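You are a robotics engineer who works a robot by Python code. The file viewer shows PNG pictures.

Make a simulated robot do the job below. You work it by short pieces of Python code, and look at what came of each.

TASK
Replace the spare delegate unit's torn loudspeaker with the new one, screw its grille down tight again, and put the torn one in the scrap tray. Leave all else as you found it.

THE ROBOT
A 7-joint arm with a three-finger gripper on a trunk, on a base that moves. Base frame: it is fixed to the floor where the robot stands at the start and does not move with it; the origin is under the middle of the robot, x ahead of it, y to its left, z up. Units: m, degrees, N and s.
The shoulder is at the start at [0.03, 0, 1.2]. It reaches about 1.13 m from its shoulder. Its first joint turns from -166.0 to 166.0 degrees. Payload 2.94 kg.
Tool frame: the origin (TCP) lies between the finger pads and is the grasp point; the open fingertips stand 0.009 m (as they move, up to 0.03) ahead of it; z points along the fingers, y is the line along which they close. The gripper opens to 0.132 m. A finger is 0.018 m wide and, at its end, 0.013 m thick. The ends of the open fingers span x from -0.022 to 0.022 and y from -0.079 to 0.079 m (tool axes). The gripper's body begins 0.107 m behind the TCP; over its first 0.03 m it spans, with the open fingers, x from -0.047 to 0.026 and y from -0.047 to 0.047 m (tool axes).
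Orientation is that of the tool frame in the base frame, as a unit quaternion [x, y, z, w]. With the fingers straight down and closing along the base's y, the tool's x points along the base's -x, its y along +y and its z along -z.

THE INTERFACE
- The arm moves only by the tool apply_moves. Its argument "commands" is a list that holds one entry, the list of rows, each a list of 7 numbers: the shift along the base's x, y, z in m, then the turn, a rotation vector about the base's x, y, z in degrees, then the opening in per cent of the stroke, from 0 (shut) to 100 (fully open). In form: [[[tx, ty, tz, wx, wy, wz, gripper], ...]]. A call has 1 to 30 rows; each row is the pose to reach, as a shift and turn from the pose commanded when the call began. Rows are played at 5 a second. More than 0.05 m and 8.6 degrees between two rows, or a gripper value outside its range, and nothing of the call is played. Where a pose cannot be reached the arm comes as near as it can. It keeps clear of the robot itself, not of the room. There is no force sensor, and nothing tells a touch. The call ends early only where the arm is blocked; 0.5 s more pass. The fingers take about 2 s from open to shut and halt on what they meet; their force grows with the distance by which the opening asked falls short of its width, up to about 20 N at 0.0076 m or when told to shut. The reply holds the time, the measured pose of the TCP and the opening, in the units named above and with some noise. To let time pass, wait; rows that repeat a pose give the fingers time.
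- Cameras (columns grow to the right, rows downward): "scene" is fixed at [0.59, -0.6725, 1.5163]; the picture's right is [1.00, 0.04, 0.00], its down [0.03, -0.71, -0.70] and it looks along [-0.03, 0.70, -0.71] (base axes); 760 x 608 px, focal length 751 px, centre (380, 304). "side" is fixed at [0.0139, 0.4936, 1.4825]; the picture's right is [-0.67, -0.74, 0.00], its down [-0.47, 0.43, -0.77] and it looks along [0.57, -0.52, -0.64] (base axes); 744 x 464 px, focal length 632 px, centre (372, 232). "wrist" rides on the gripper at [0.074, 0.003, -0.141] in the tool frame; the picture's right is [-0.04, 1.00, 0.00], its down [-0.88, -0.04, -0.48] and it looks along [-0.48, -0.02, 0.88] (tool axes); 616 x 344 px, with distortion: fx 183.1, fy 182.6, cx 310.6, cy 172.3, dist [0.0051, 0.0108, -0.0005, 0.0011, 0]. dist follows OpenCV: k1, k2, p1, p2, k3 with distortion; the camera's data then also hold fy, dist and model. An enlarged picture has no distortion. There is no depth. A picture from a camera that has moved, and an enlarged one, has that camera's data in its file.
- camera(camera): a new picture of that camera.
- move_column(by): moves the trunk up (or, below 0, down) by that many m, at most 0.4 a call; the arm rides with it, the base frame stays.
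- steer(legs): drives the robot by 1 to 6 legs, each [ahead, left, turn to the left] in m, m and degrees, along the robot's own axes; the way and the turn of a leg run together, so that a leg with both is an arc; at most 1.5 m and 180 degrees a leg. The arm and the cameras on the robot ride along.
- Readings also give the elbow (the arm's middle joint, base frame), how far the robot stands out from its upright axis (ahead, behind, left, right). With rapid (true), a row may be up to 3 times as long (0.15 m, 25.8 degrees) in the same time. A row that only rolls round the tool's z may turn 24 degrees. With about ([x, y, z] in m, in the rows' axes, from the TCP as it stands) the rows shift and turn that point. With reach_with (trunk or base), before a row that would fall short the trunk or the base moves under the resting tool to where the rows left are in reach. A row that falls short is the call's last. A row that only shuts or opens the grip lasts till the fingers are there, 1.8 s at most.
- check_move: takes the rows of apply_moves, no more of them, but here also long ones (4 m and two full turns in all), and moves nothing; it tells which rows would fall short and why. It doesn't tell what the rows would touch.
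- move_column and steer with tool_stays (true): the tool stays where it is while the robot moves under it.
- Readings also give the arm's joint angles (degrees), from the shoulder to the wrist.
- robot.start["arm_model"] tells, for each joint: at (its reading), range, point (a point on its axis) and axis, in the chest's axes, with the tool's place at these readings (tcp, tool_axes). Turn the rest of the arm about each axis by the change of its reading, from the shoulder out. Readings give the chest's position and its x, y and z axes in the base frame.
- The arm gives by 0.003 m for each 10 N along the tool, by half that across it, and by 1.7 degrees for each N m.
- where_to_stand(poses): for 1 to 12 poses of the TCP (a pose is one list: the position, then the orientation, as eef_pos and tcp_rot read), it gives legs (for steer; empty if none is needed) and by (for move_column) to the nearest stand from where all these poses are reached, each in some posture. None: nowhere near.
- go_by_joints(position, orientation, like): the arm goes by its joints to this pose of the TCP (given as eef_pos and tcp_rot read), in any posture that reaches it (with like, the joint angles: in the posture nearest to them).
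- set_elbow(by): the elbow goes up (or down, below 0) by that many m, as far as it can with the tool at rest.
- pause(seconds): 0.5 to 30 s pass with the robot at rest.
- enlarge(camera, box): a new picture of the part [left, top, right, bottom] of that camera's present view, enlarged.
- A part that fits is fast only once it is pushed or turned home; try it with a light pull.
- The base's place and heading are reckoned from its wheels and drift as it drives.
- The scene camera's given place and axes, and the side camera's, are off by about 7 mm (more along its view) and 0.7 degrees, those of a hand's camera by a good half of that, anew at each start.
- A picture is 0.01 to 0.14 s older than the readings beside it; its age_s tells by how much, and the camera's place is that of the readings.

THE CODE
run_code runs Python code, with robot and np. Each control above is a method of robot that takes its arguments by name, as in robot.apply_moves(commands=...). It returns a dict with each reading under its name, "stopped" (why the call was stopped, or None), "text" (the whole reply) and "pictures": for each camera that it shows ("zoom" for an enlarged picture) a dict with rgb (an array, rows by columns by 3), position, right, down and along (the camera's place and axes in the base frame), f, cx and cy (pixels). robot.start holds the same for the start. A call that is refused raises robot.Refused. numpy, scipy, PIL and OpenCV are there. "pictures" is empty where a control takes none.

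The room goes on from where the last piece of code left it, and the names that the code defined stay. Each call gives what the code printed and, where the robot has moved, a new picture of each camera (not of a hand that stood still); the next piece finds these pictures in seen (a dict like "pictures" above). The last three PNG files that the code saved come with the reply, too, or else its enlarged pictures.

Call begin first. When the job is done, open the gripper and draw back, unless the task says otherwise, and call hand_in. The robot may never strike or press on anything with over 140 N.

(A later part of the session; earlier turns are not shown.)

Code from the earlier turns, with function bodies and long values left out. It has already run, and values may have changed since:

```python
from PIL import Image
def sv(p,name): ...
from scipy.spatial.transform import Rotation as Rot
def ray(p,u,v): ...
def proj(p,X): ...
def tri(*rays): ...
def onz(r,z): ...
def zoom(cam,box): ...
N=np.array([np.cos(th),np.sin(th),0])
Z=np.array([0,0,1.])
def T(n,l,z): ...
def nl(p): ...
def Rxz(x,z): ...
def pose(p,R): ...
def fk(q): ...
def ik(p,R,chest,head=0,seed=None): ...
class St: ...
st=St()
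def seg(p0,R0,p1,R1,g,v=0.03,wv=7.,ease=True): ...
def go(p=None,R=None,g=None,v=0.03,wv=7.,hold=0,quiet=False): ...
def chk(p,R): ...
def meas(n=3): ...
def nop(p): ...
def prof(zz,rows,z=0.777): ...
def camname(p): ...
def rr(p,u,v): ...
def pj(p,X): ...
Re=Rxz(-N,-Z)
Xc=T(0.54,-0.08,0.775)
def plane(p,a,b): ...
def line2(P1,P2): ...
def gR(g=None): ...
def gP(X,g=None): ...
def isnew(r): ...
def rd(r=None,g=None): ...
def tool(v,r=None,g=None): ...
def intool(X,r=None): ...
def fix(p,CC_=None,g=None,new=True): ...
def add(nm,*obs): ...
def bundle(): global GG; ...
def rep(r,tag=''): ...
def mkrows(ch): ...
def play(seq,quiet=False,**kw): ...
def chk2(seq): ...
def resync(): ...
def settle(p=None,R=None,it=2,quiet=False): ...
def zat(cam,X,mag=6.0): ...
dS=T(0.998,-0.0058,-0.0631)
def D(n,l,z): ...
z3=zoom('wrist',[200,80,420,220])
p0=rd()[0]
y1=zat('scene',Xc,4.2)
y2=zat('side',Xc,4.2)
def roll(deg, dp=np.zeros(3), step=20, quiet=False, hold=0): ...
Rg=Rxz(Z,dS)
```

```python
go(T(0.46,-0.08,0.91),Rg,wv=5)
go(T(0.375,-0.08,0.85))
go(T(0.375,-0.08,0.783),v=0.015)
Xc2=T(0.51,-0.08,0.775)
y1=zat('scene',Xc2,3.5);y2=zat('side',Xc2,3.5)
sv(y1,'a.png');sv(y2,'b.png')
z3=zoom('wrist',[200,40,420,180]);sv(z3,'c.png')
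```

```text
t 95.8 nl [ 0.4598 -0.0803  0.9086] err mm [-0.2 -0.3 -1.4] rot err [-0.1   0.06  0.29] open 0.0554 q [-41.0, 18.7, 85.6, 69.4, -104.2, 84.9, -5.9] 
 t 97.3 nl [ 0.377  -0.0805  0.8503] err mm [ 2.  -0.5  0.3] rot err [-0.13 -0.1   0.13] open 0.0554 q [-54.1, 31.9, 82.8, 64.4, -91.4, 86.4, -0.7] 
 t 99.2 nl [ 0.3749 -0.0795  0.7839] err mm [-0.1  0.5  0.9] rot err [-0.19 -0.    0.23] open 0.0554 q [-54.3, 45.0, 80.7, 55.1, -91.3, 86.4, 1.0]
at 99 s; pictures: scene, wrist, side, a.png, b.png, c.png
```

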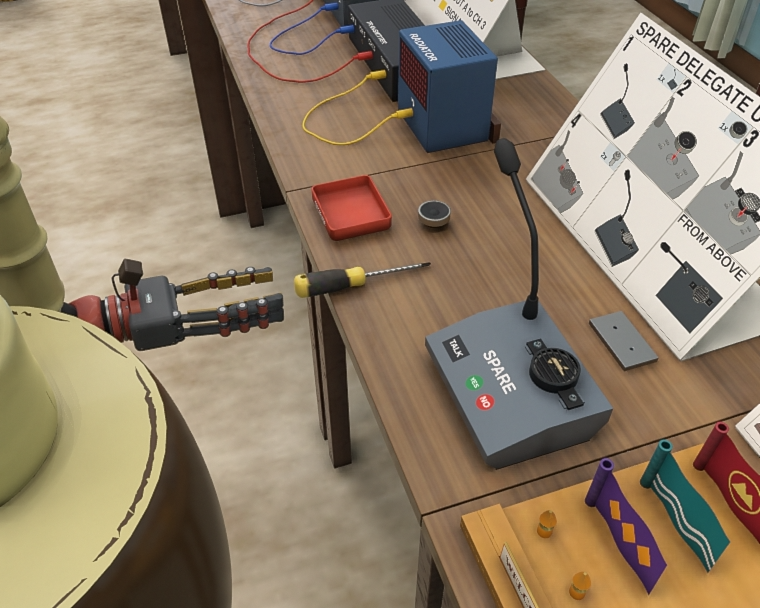

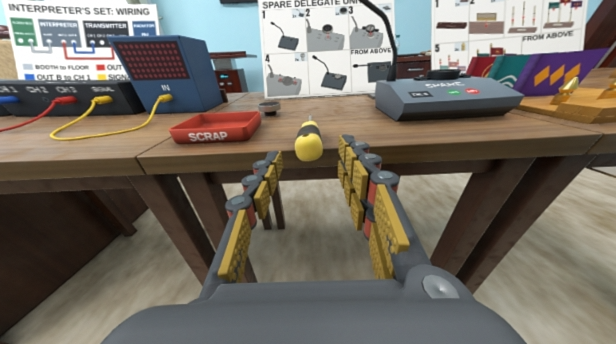

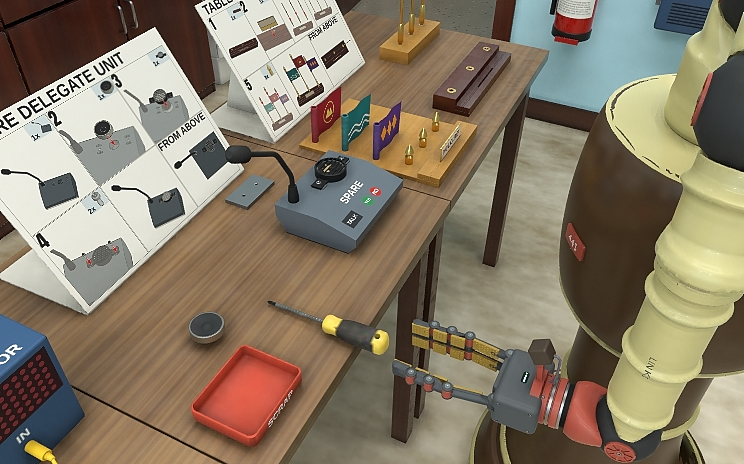

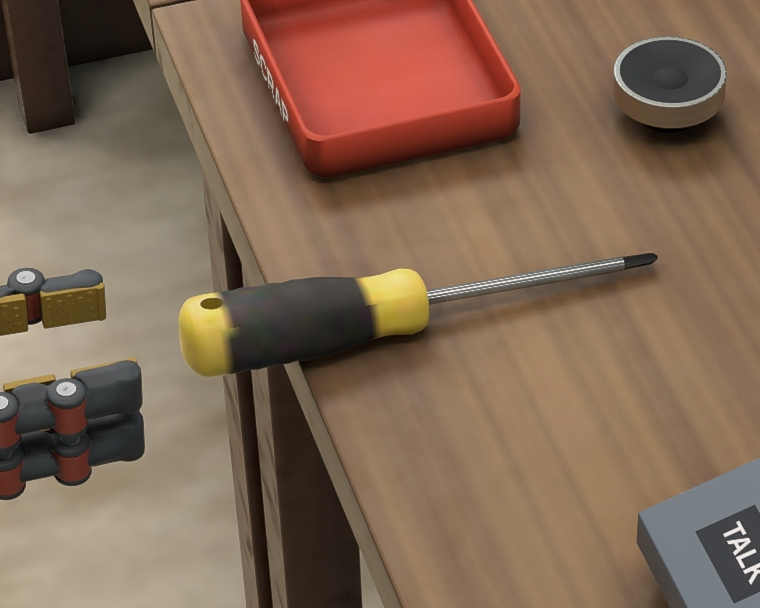

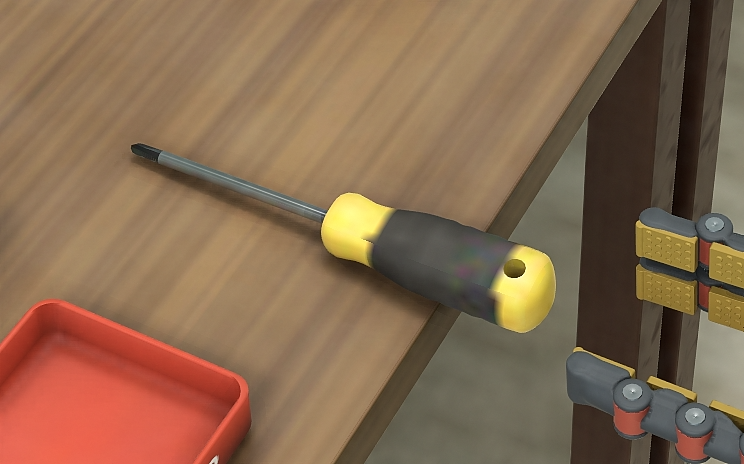

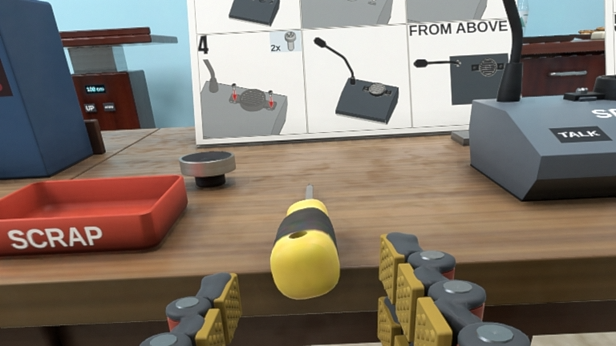

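```python
tip,e=tri(rr(y1,658,257),rr(y2,131,147));print(nl(tip),e)
X,d=line2(plane(y1,(432,297),(622,264)),plane(y2,(160,158),(322,217)))
d*=np.sign(d@N);print('dir',nl(d),np.degrees(np.arcsin(d[2])))
for n_ in (0.427,0.46,0.54,0.63): print(nl(X+d*(n_-X@N)/(d@N)),intool(X+d*(n_-X@N)/(d@N)))
print('handle centre',nl(tri(rr(y1,226,332),rr(y2,510,285))[0]))
for a,b in [((26,277),(633,391)),((66,389),(716,224))]:
    P_,e=tri(rr(y1,*a),rr(y2,*b));print(intool(P_),e)
print(pj(z3,X+d*(0.44-X@N)/(d@N)),pj(z3,tool([0,0,0.065])))
print([nl(onz(rr(zz,*uv),0.7605))[:2] for zz,uv in [(y1,(300,365)),(y1,(400,606)),(y2,(438,310)),(y2,(336,461))]])
```

```text
[ 0.6321 -0.0813  0.7657] [0.0001 0.0001]
dir [ 0.9978 -0.0152 -0.0648] -3.7141397208115086
[ 0.427  -0.0782  0.7786] [-0.002  -0.0013  0.0523]
[ 0.46   -0.0787  0.7765] [-0.0021 -0.0009  0.0854]
[ 0.54   -0.08    0.7713] [-0.0022  0.0002  0.1655]
[ 0.63   -0.0813  0.7654] [-0.0024  0.0013  0.2557]
handle centre [ 0.4455 -0.0785  0.7777]
[ 0.012  -0.0394 -0.0014] [0.0002 0.0002]
[ 0.0248  0.0412 -0.0017] [0.0001 0.0001]
[300.4068 260.243 ] [302.56   256.3632]
[array([ 0.4727, -0.0894]), array([ 0.4733, -0.2242]), array([ 0.472 , -0.0661]), array([0.4725, 0.0172])]
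at 99 s; pictures: none, as the robot has not moved
```

```python
dS=d.copy();Rg=Rxz(Z,dS)
PG=T(0.4405,-0.0775,0.7760)
go(PG-dS*0.055,Rg,v=0.01)
go(PG-dS*0.004,v=0.01,hold=1)
settle(PG,Rg)
y1=zat('scene',PG,6);y2=zat('side',PG,6)
sv(y1,'a.png');sv(y2,'b.png')
z3=zoom('wrist',[230,90,390,220]);sv(z3,'c.png')
```

```text
t 100.0 nl [ 0.3856 -0.0758  0.7802] err mm [-0.   0.9  0.6] rot err [-0.21 -0.1   0.26] open 0.0554 q [-52.7, 45.9, 79.9, 54.3, -92.4, 86.4, 0.2] 
 t 102.1 nl [ 0.4374 -0.0772  0.7767] err mm [0.9 0.2 0.4] rot err [-0.22 -0.1   0.1 ] open 0.0554 q [-44.7, 47.2, 78.9, 53.4, -100.4, 86.4, -0.3] 
 t 103.5 nl [ 0.4391 -0.0774  0.7759] err mm [-0.3 -0.2 -0.5] rot err [ 0.18  0.11 -0.16] open 0.0554 q [-44.3, 47.1, 78.9, 53.4, -100.3, 86.0, 0.0]
at 104 s; pictures: scene, wrist, side, a.png, b.png, c.png
```

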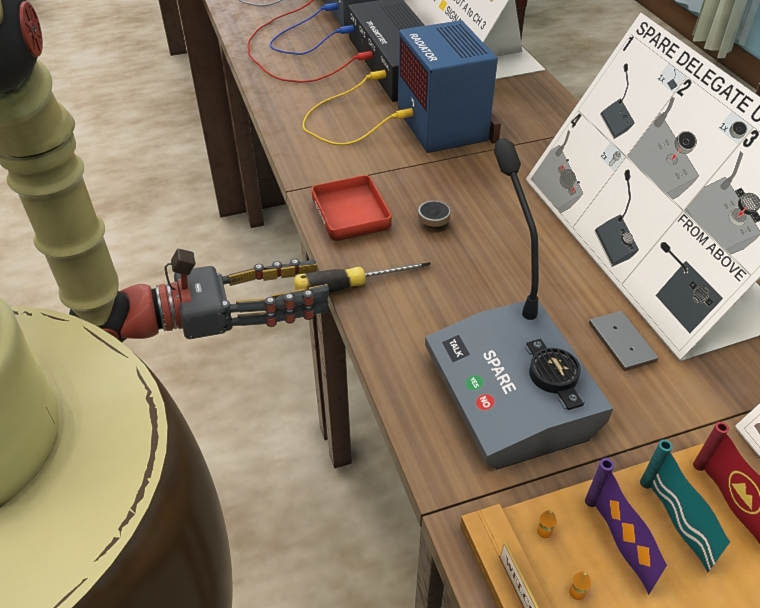

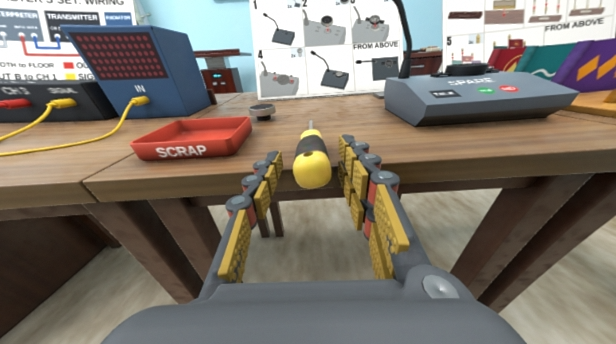

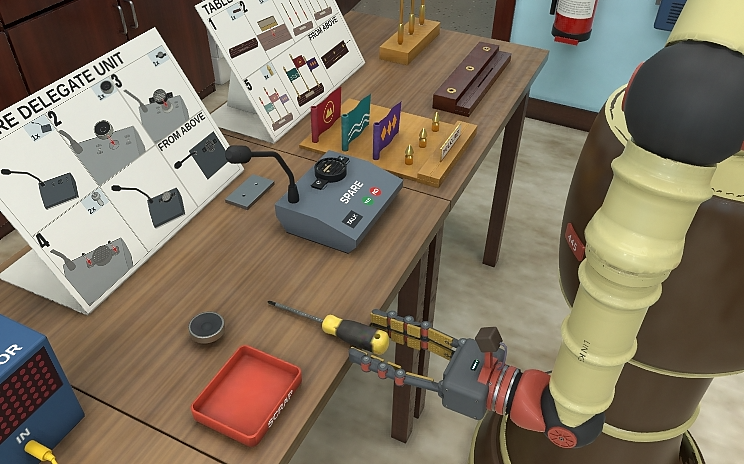

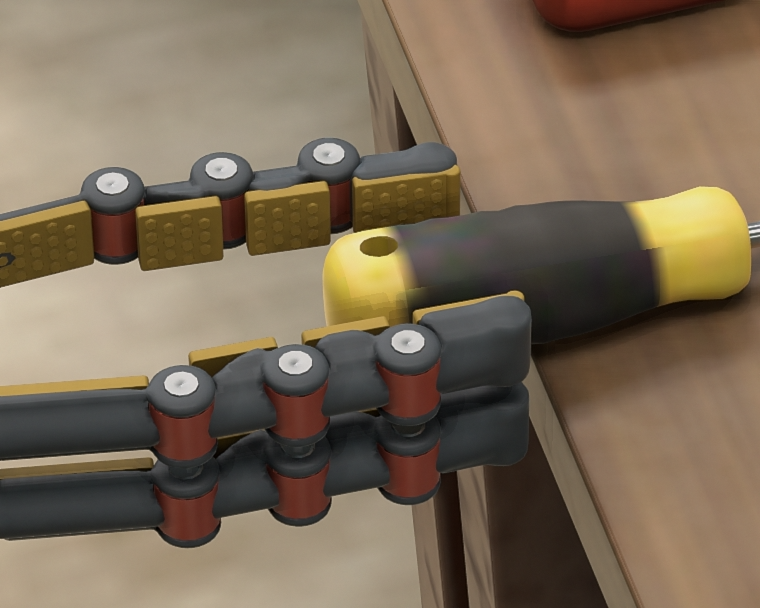

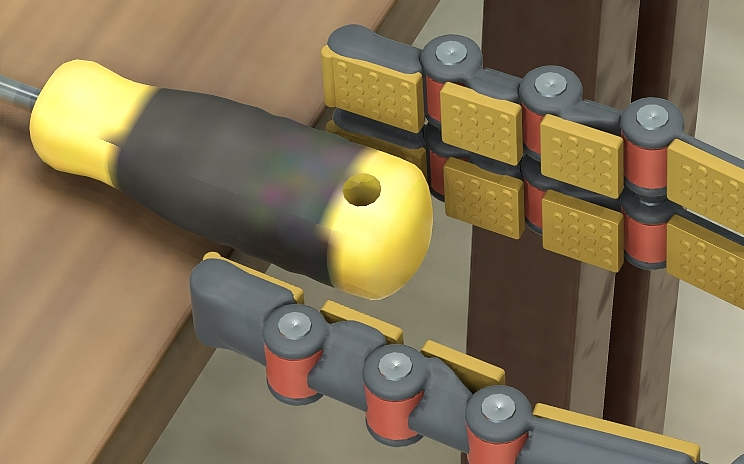

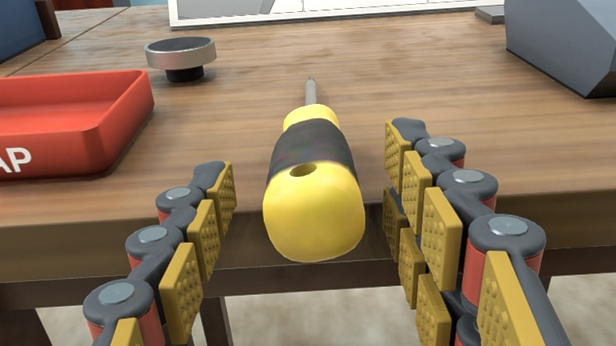

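```python
A=[(112,183),(221,168),(329,153),(181,383),(295,362),(408,342)]
B=[(497,407),(395,367),(294,326),(653,118),(552,86),(451,54)]
PP=[]
for a,b in zip(A,B):
    P_,e=tri(rr(y1,*a),rr(y2,*b));PP.append(P_);print(intool(P_),e)
print('axis',intool(X+d*(0.44-X@N)/(d@N)),intool(X+d*(0.47-X@N)/(d@N)))
```

```text
[ 0.0125 -0.0425 -0.0533] [0.0004 0.0004]
[ 0.0122 -0.042  -0.0274] [0.0002 0.0002]
[ 0.0122 -0.0413 -0.0014] [0.0002 0.0002]
[ 0.0254  0.0405 -0.0534] [0.0001 0.0001]
[ 0.0253  0.0399 -0.0275] [0. 0.]
[ 0.025   0.0393 -0.0013] [0.0001 0.0001]
axis [0.002  0.0011 0.0008] [0.0021 0.0009 0.0309]
at 104 s; pictures: none, as the robot has not moved
```

```python
go(st.p+D(0,-0.0018,0),hold=2)
go(g=0,hold=3)
EDGE=(st.p.copy(),st.R,rd())
go(st.p+D(-0.003,0,0.04),v=0.008)
Pm=tool([0,0,0.085])
y1=zat('scene',Pm,3.5);y2=zat('side',Pm,3.5)
sv(y1,'a.png');sv(y2,'b.png')
z3=zoom('wrist',[230,90,390,220]);sv(z3,'c.png')
```

```text
t 104.2 nl [ 0.4395 -0.0783  0.7763] err mm [ 0.1  0.7 -0.1] rot err [ 0.12  0.21 -0.22] open 0.0554 q [-44.2, 47.0, 79.0, 53.5, -100.4, 86.0, 0.1] 
 t 106.0 nl [ 0.4395 -0.0786  0.7761] err mm [ 0.1  0.3 -0.3] rot err [-0.23  0.11 -0.05] open 0.0326 q [-44.2, 47.2, 78.8, 53.4, -100.3, 86.1, -0.3] 
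 t 108.1 nl [ 0.4368 -0.0784  0.8176] err mm [0.4 0.5 1.2] rot err [-0.12  0.26 -0.13] open 0.0 q [-44.6, 38.3, 81.7, 58.4, -99.9, 85.8, -1.2]
at 108 s; pictures: scene, wrist, side, a.png, b.png, c.png
```

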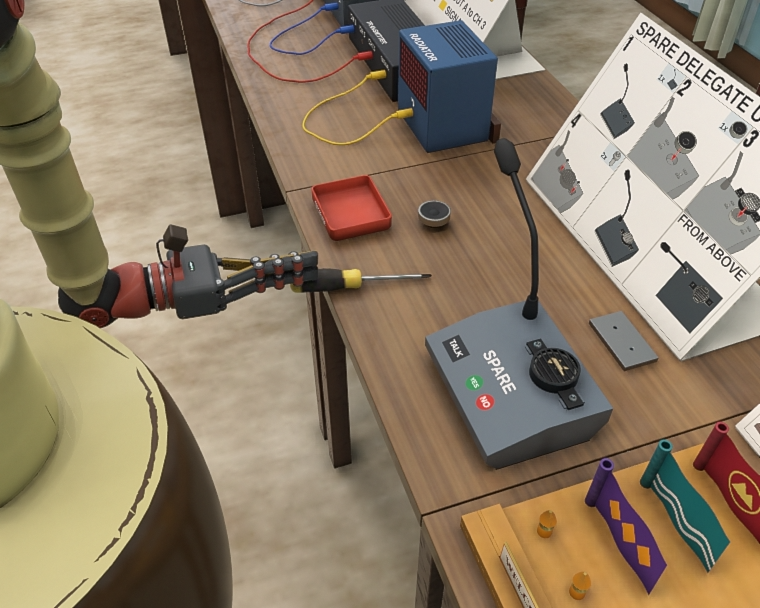

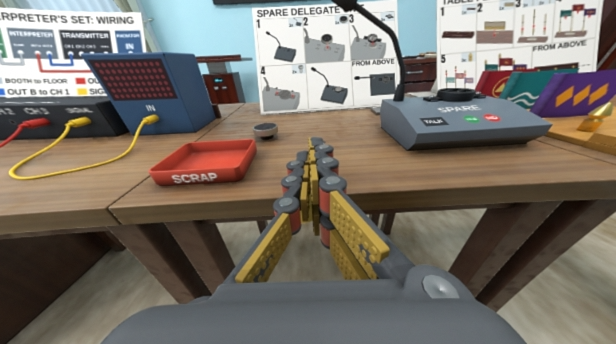

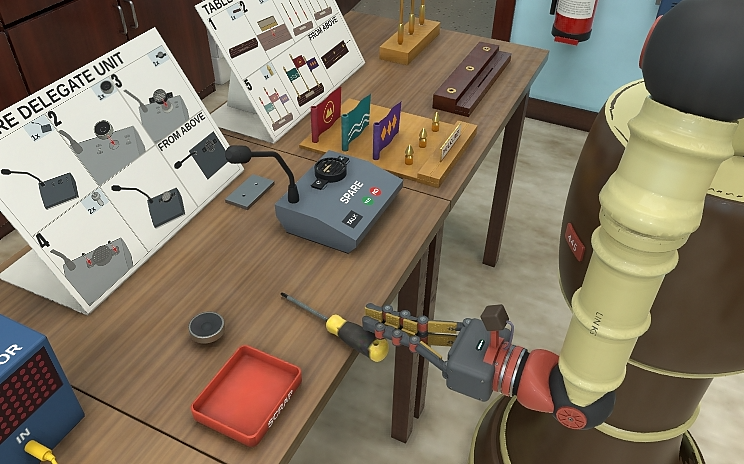

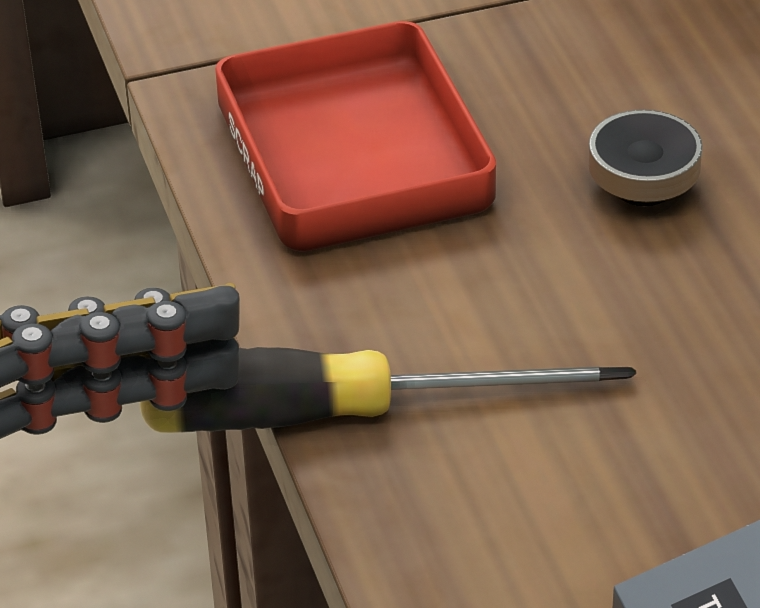

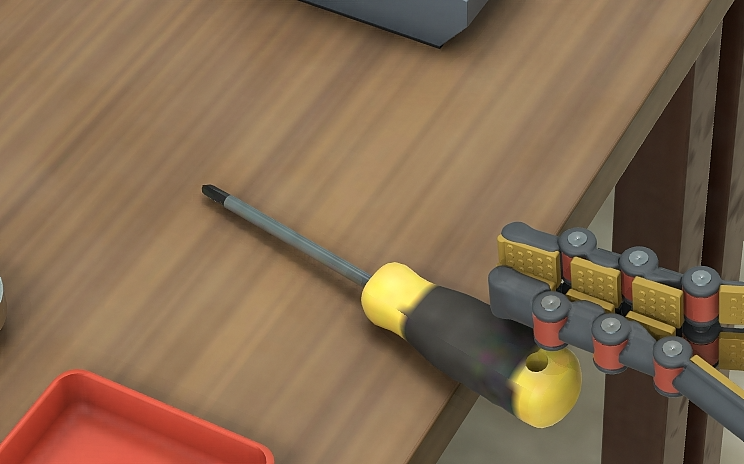

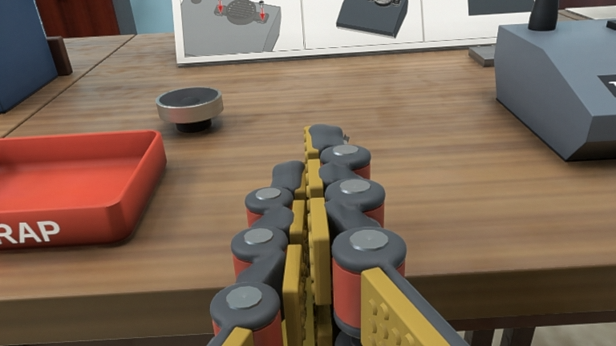

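```python
tip,e=tri(rr(y1,637,372),rr(y2,202,187));print(nl(tip),e)
X,d=line2(plane(y1,(395,382),(598,374)),plane(y2,(229,203),(365,280)))
d*=np.sign(d@N);print('dir',nl(d),np.degrees(np.arcsin(d[2])))
for s_ in (0.205,0.19,0.16): print(nl(tip-d*s_))
go(st.p+D(-0.06,0,0),g=42,v=0.015)
y1=zat('scene',T(0.52,-0.08,0.775),4.2);y2=zat('side',T(0.52,-0.08,0.775),4.2)
sv(y1,'a.png');sv(y2,'b.png')
z3=zoom('wrist',[250,110,370,200]);sv(z3,'c.png')
```

```text
[ 0.6242 -0.1055  0.7657] [0.0001 0.0001]
dir [ 0.9775 -0.1992 -0.0689] -3.9501843638324874
[ 0.4238 -0.0647  0.7799]
[ 0.4385 -0.0677  0.7788]
[ 0.4678 -0.0737  0.7768]
 t 109.8 nl [ 0.3776 -0.0785  0.8158] err mm [ 1.2  0.4 -0.5] rot err [0.09 0.05 0.1 ] open 0.0559 q [-54.0, 38.1, 81.9, 59.4, -90.8, 86.1, 0.0]
at 110 s; pictures: scene, wrist, side, a.png, b.png, c.png
```

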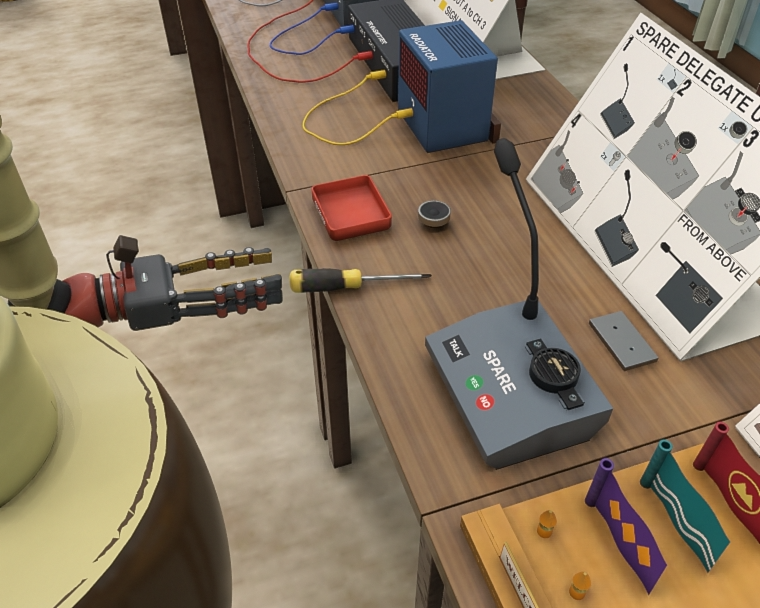

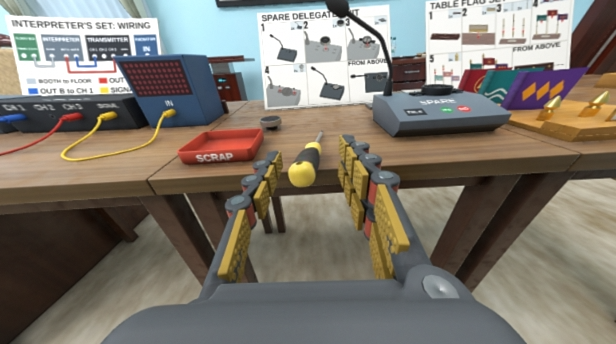

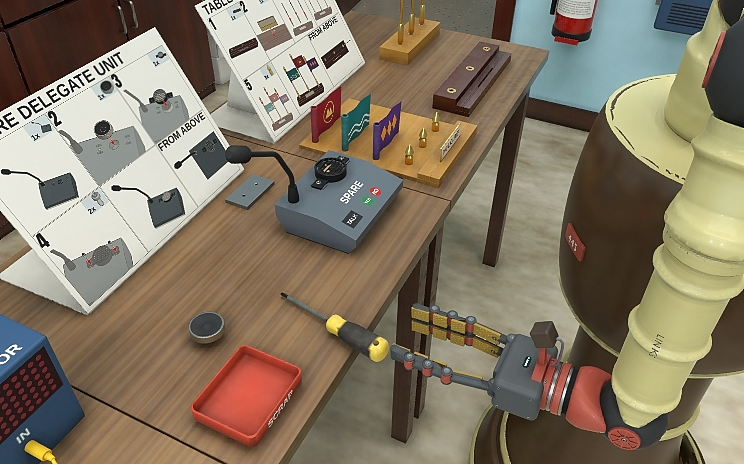

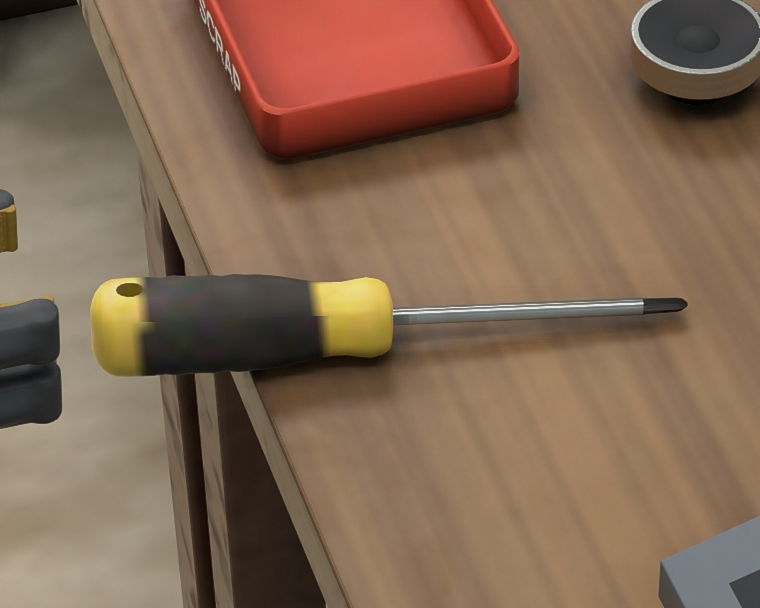

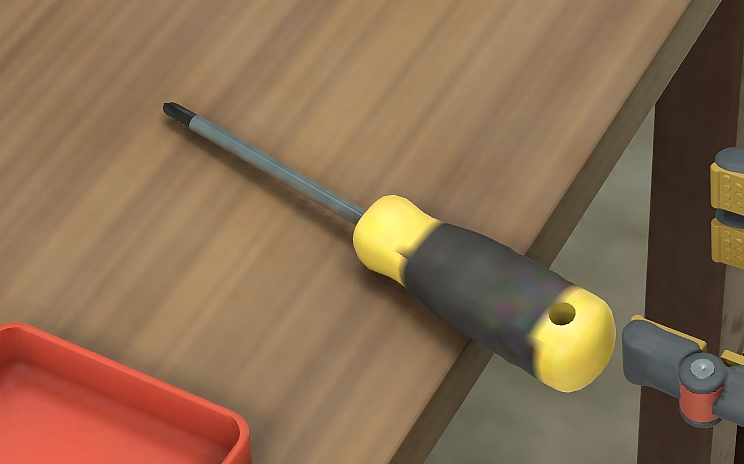

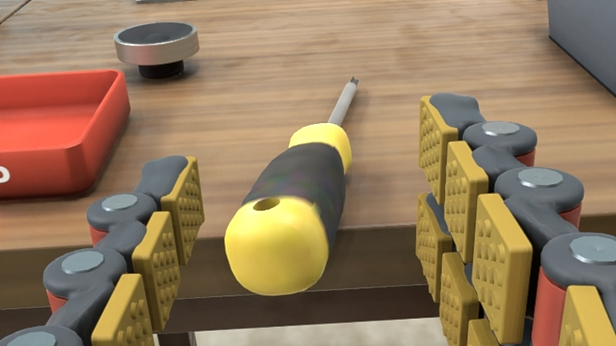

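```python
dS=d.copy();Rg=Rxz(Z,dS)
PG=tip-dS*(0.205-0.021)+D(0,0.0,-0.002)
print(nl(PG),'finger corner n',nl(PG+Rg.apply([-0.022,0.0165,0.03])))
print(chk2([(PG-dS*0.06,Rg),(PG,Rg)]))
go(PG-dS*0.062+D(0,0,0.03),Rg,v=0.015)
go(PG-dS*0.062,v=0.01)
go(PG-dS*0.003,v=0.01,hold=1)
settle(PG,Rg)
y1=zat('scene',PG,6);y2=zat('side',PG,6)
sv(y1,'a.png');sv(y2,'b.png')
z3=zoom('wrist',[250,110,370,200]);sv(z3,'c.png')
```

```text
[ 0.4443 -0.0689  0.7764] finger corner n [ 0.4689 -0.0907  0.7524]
every row is in reach
 t 110.7 nl [ 0.3843 -0.0559  0.8112] err mm [0.6 0.6 0.5] rot err [-0.24 -0.12 -0.07] open 0.0559 q [-52.7, 44.6, 75.0, 52.6, -81.1, 87.4, -7.6] 
 t 112.1 nl [ 0.3836 -0.0563  0.7797] err mm [-0.1  0.2 -1. ] rot err [-0.21 -0.05  0.08] open 0.0559 q [-52.7, 50.5, 73.3, 48.9, -81.3, 87.3, -7.0] 
 t 114.2 nl [ 0.4409 -0.0678  0.7775] err mm [-0.5  0.5  0.8] rot err [-0.18  0.03  0.25] open 0.0559 q [-44.9, 50.9, 73.3, 49.2, -89.0, 86.2, -6.5] 
 t 115.8 nl [ 0.4444 -0.0697  0.775 ] err mm [ 0.7 -0.8 -0.9] rot err [-0.2  -0.22  0.13] open 0.0559 q [-44.5, 51.1, 73.3, 49.0, -89.5, 86.3, -6.1]
at 116 s; pictures: scene, wrist, side, a.png, b.png, c.png
```

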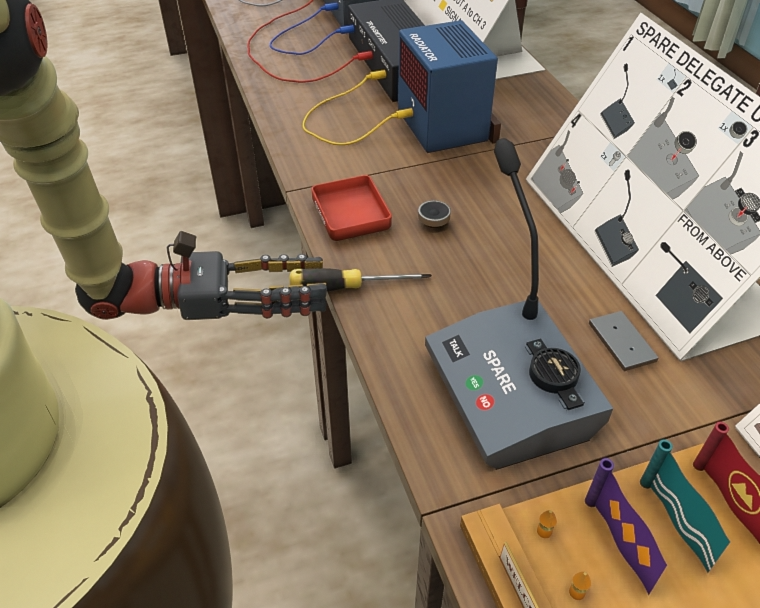

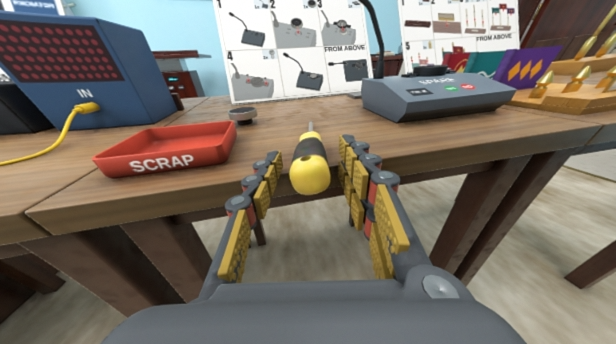

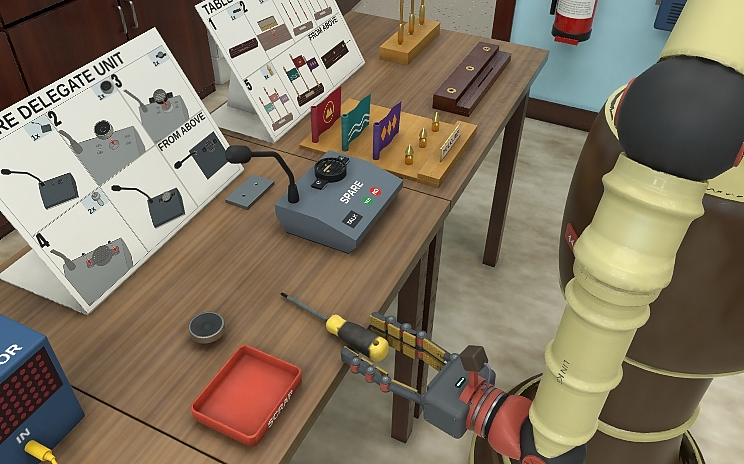

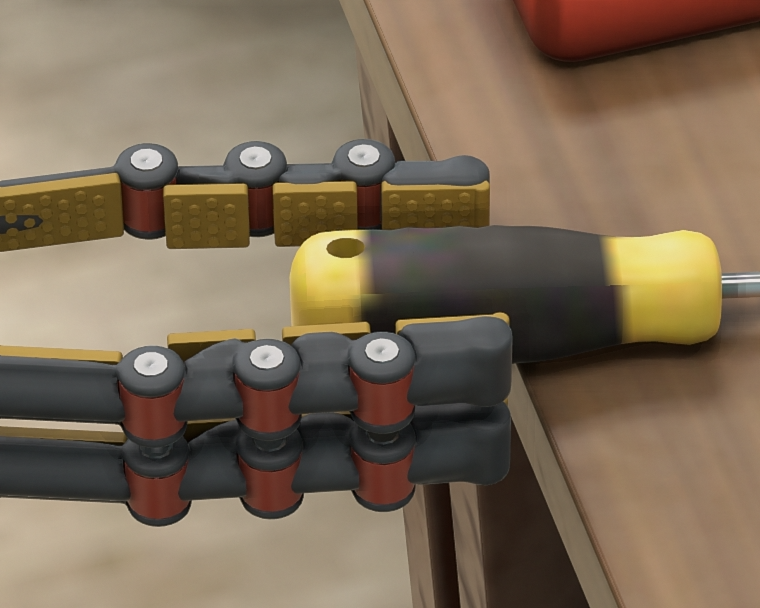

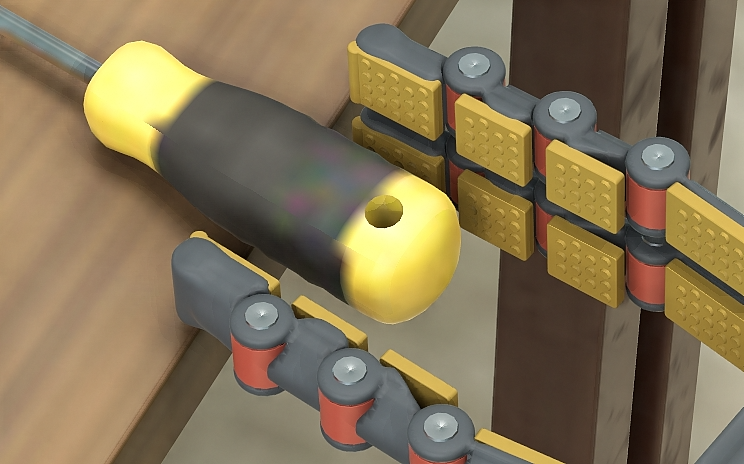

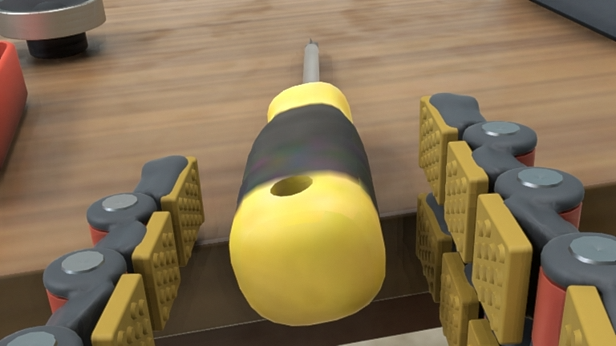

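```python
go(st.p+D(0,0.0005,0.0012),hold=1)
go(g=0,hold=3)
rep(robot.pause(seconds=1.5))
y1=zat('scene',PG,6);y2=zat('side',PG,6)
sv(y1,'a.png');sv(y2,'b.png')
z3=zoom('wrist',[250,110,370,200]);sv(z3,'c.png')
```

```text
t 116.3 nl [ 0.4434 -0.0685  0.777 ] err mm [-0.3 -0.1 -0.1] rot err [-0.08 -0.09  0.04] open 0.0559 q [-44.5, 50.9, 73.4, 49.2, -89.5, 86.2, -6.1] 
 t 118.1 nl [ 0.444  -0.0683  0.7775] err mm [0.3 0.  0.4] rot err [-0.34 -0.1  -0.04] open 0.0331 q [-44.4, 50.8, 73.3, 49.3, -89.5, 86.2, -6.3] 
 t 119.6 nl [ 0.444  -0.0683  0.7775] err mm [0.3 0.1 0.4] rot err [-0.34 -0.1  -0.04] open 0.0331 q [-44.4, 50.8, 73.3, 49.3, -89.5, 86.2, -6.3]
at 120 s; pictures: scene, wrist, side, a.png, b.png, c.png
```

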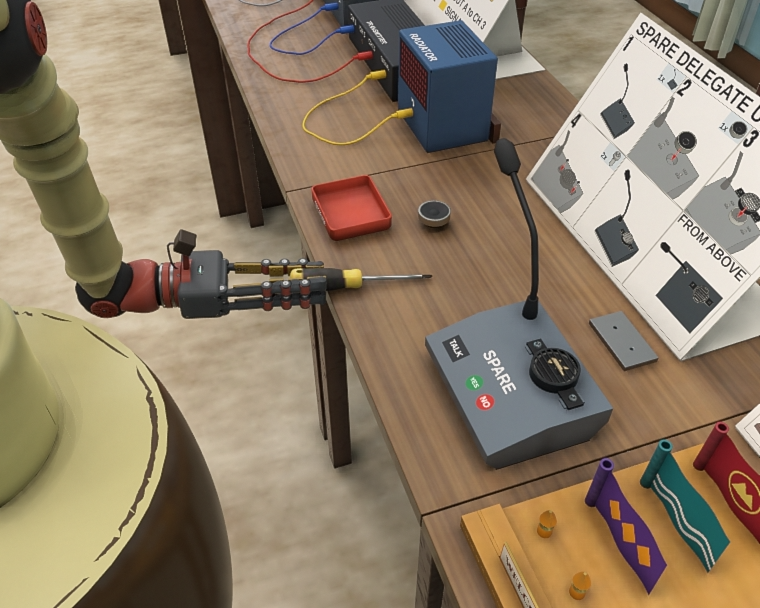

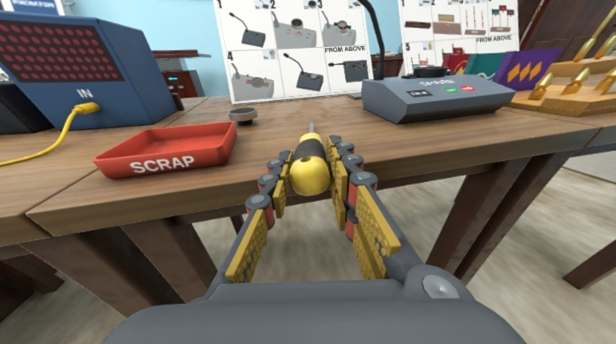

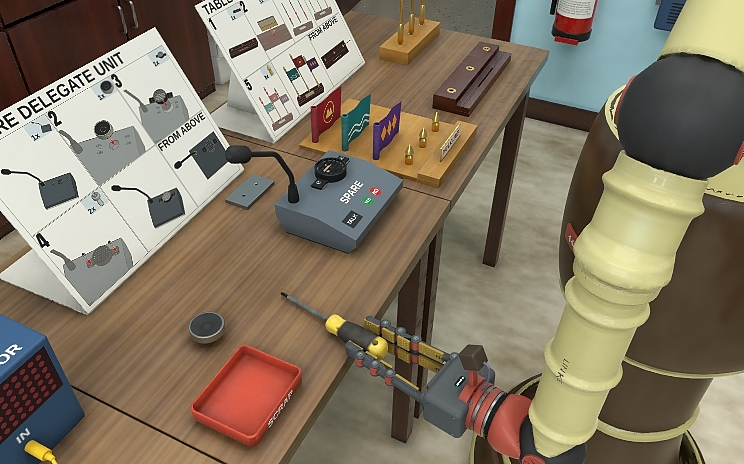

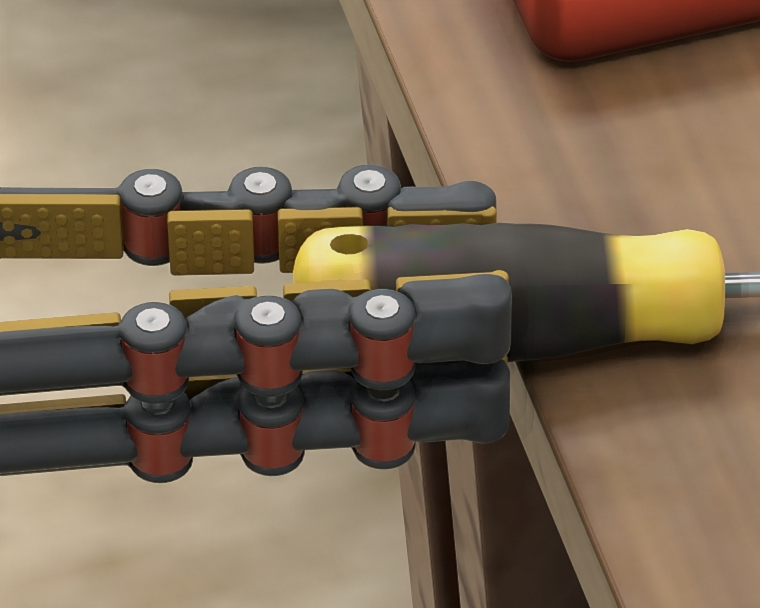

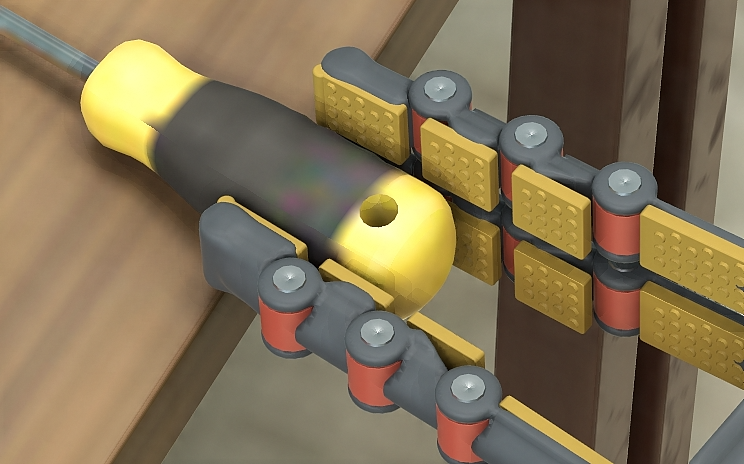

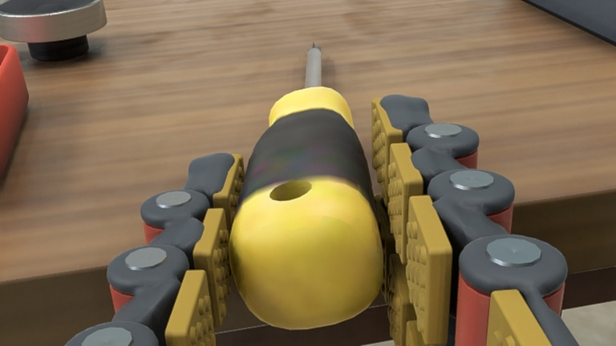

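```python
EDGE=(st.p.copy(),st.R,rd())
def wz(): return zoom('wrist',[250,110,370,200])
ims=[]
def snap(Pm,mag=3.6):
    a=zat('scene',Pm,mag);ims.append(a['rgb'][230:380]);return a
Pm=tool([0,0,0.085])
snap(Pm)
go(st.p+D(0,0,0.006),v=0.002,hold=1);snap(Pm)
rep(robot.pause(seconds=1.0));snap(Pm)
rep(robot.pause(seconds=2.0));snap(Pm)
Image.fromarray(np.vstack(ims)).save('a.png')
sv(wz(),'c.png')
```

```text
t 121.1 nl [ 0.4444 -0.0686  0.7839] err mm [ 0.7 -0.2  0.8] rot err [-0.31 -0.02  0.13] open 0.0331 q [-44.5, 49.5, 73.6, 50.3, -89.5, 86.2, -6.4] 
 t 122.1 nl [ 0.4445 -0.0688  0.7837] err mm [ 0.8 -0.4  0.6] rot err [-0.31 -0.02 -0.03] open 0.0331 q [-44.5, 49.5, 73.6, 50.3, -89.5, 86.2, -6.4] 
 t 124.1 nl [ 0.4445 -0.0688  0.7838] err mm [ 0.8 -0.4  0.7] rot err [-0.31 -0.02 -0.03] open 0.0331 q [-44.5, 49.5, 73.6, 50.3, -89.5, 86.2, -6.4]
at 124 s; pictures: scene, wrist, side, a.png, c.png
```

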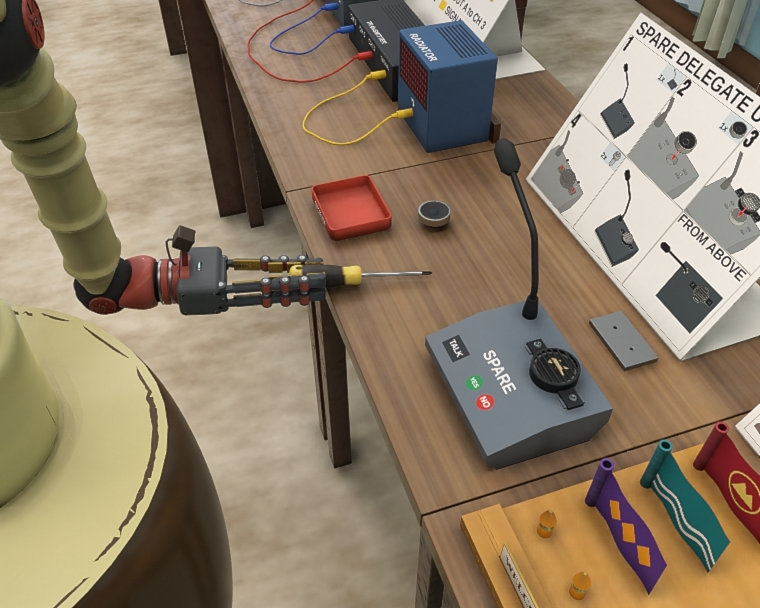

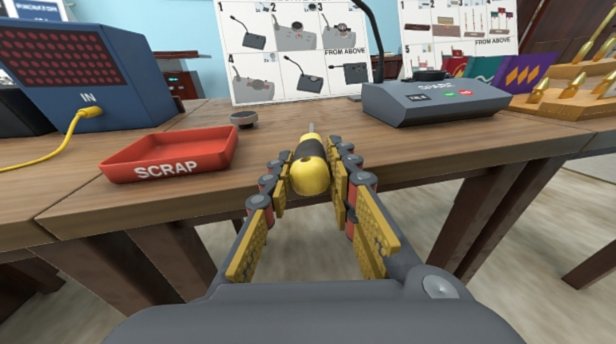

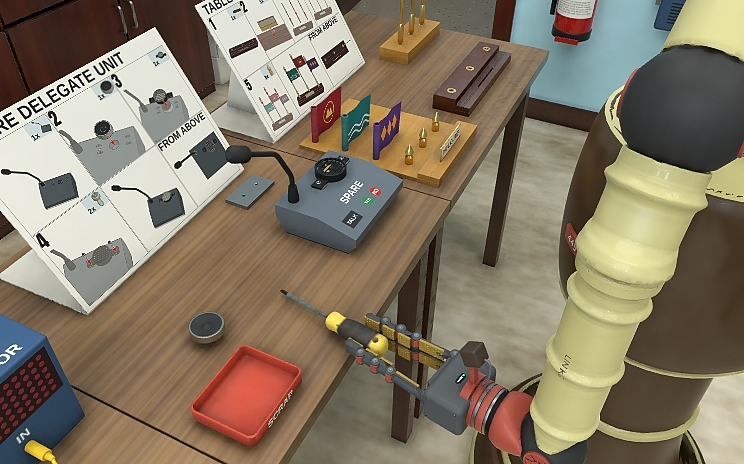

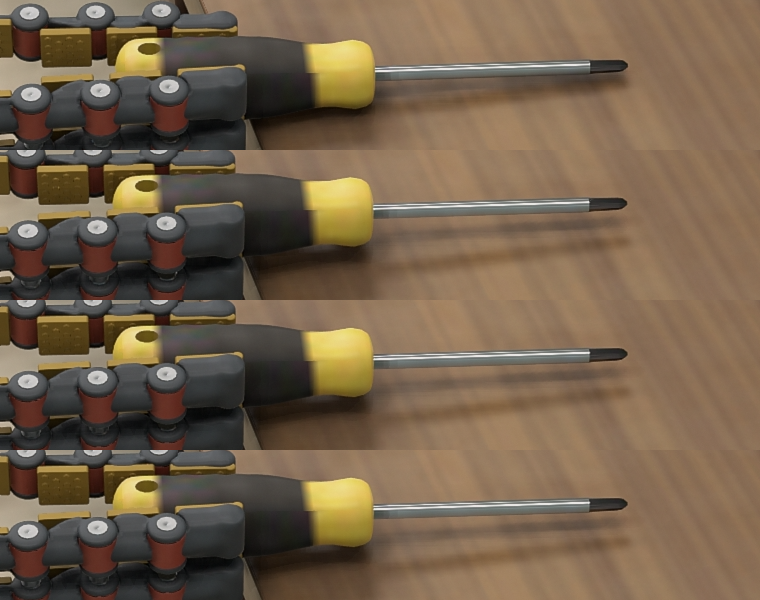

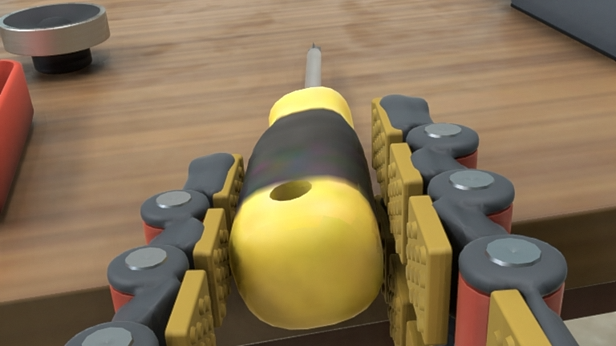

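```python
TIP=np.array([0,0,0.185])
def gotip(X,R=None,v=0.01,wv=4.,hold=0,quiet=False,tipv=None):
    R=st.R if R is None else R;tv=TIP if tipv is None else tipv
    X0=st.p+st.R.apply(tv)
    s=seg(X0,st.R,np.array(X,float),R,st.g,v,wv)
    s=[(p-Rk.apply(tv),Rk,g) for p,Rk,g in s];s+=[s[-1]]*hold
    return play(s,quiet)
go(st.p+D(0,0,0.016),v=0.003)
gotip(T(0.61,-0.10,0.785),Rxz(Z,N-0.7*Z),wv=2)
print(st.r['opening'])
sv(wz(),'c.png')
```

```text
t 125.9 nl [ 0.4445 -0.0684  0.7993] err mm [0.8 0.  0.2] rot err [-0.39  0.    0.05] open 0.0331 q [-44.5, 46.6, 74.2, 52.4, -89.5, 86.1, -6.5] 
 t 130.1 nl [ 0.4585 -0.0998  0.8904] err mm [ 0.1  0.2 -0.7] rot err [-0.18 -0.26  0.07] open 0.0331 q [-33.2, 1.5, 78.8, 87.8, -104.2, 51.6, -14.1] 
0.0331
at 130 s; pictures: scene, wrist, side, c.png
```

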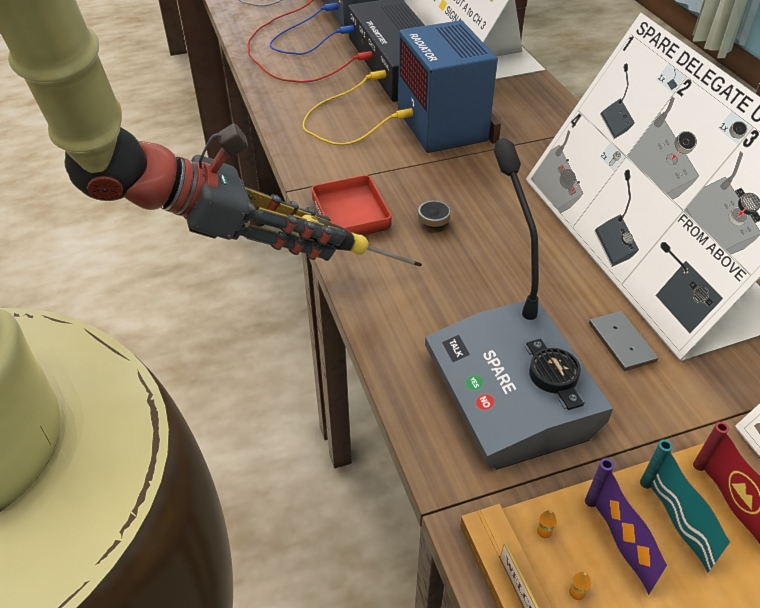

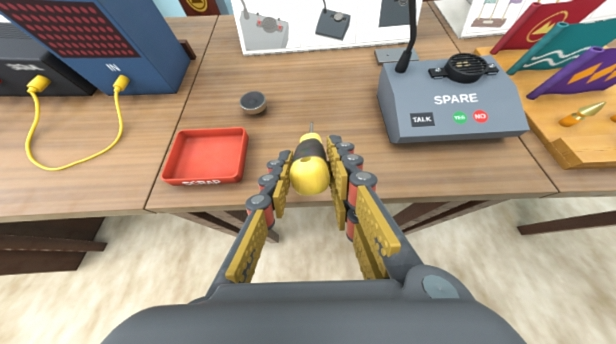

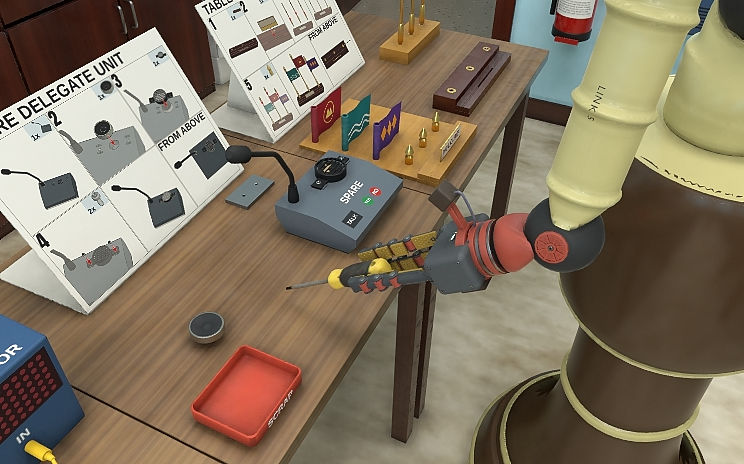

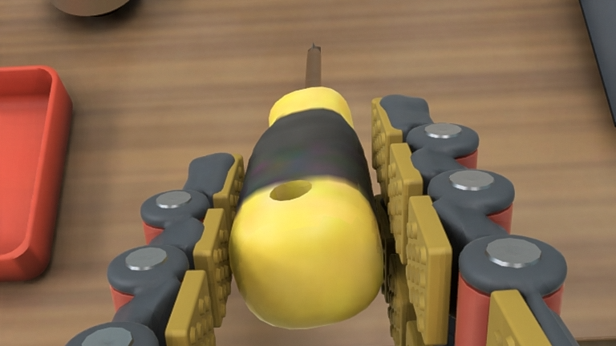

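```python
Rv=Rxz(N,-Z)
gotip(T(0.57,-0.09,0.80),Rv,wv=2.5)
def look(X=None,mag=6,names=('a.png','b.png')):
    global y1,y2
    X=tool(TIP) if X is None else X
    y1=zat('scene',X,mag);y2=zat('side',X,mag)
    if names: sv(y1,names[0]);sv(y2,names[1])
look(tool(TIP-[0,0,0.04]))
sv(wz(),'c.png')
```

```text
t 135.6 nl [ 0.5701 -0.0902  0.9859] err mm [ 0.1 -0.2  0.9] rot err [ 0.1  -0.    0.29] open 0.0331 q [-1.8, 31.4, 8.3, 102.5, 0.0, 37.4, -144.2]
at 136 s; pictures: scene, wrist, side, a.png, b.png, c.png
```

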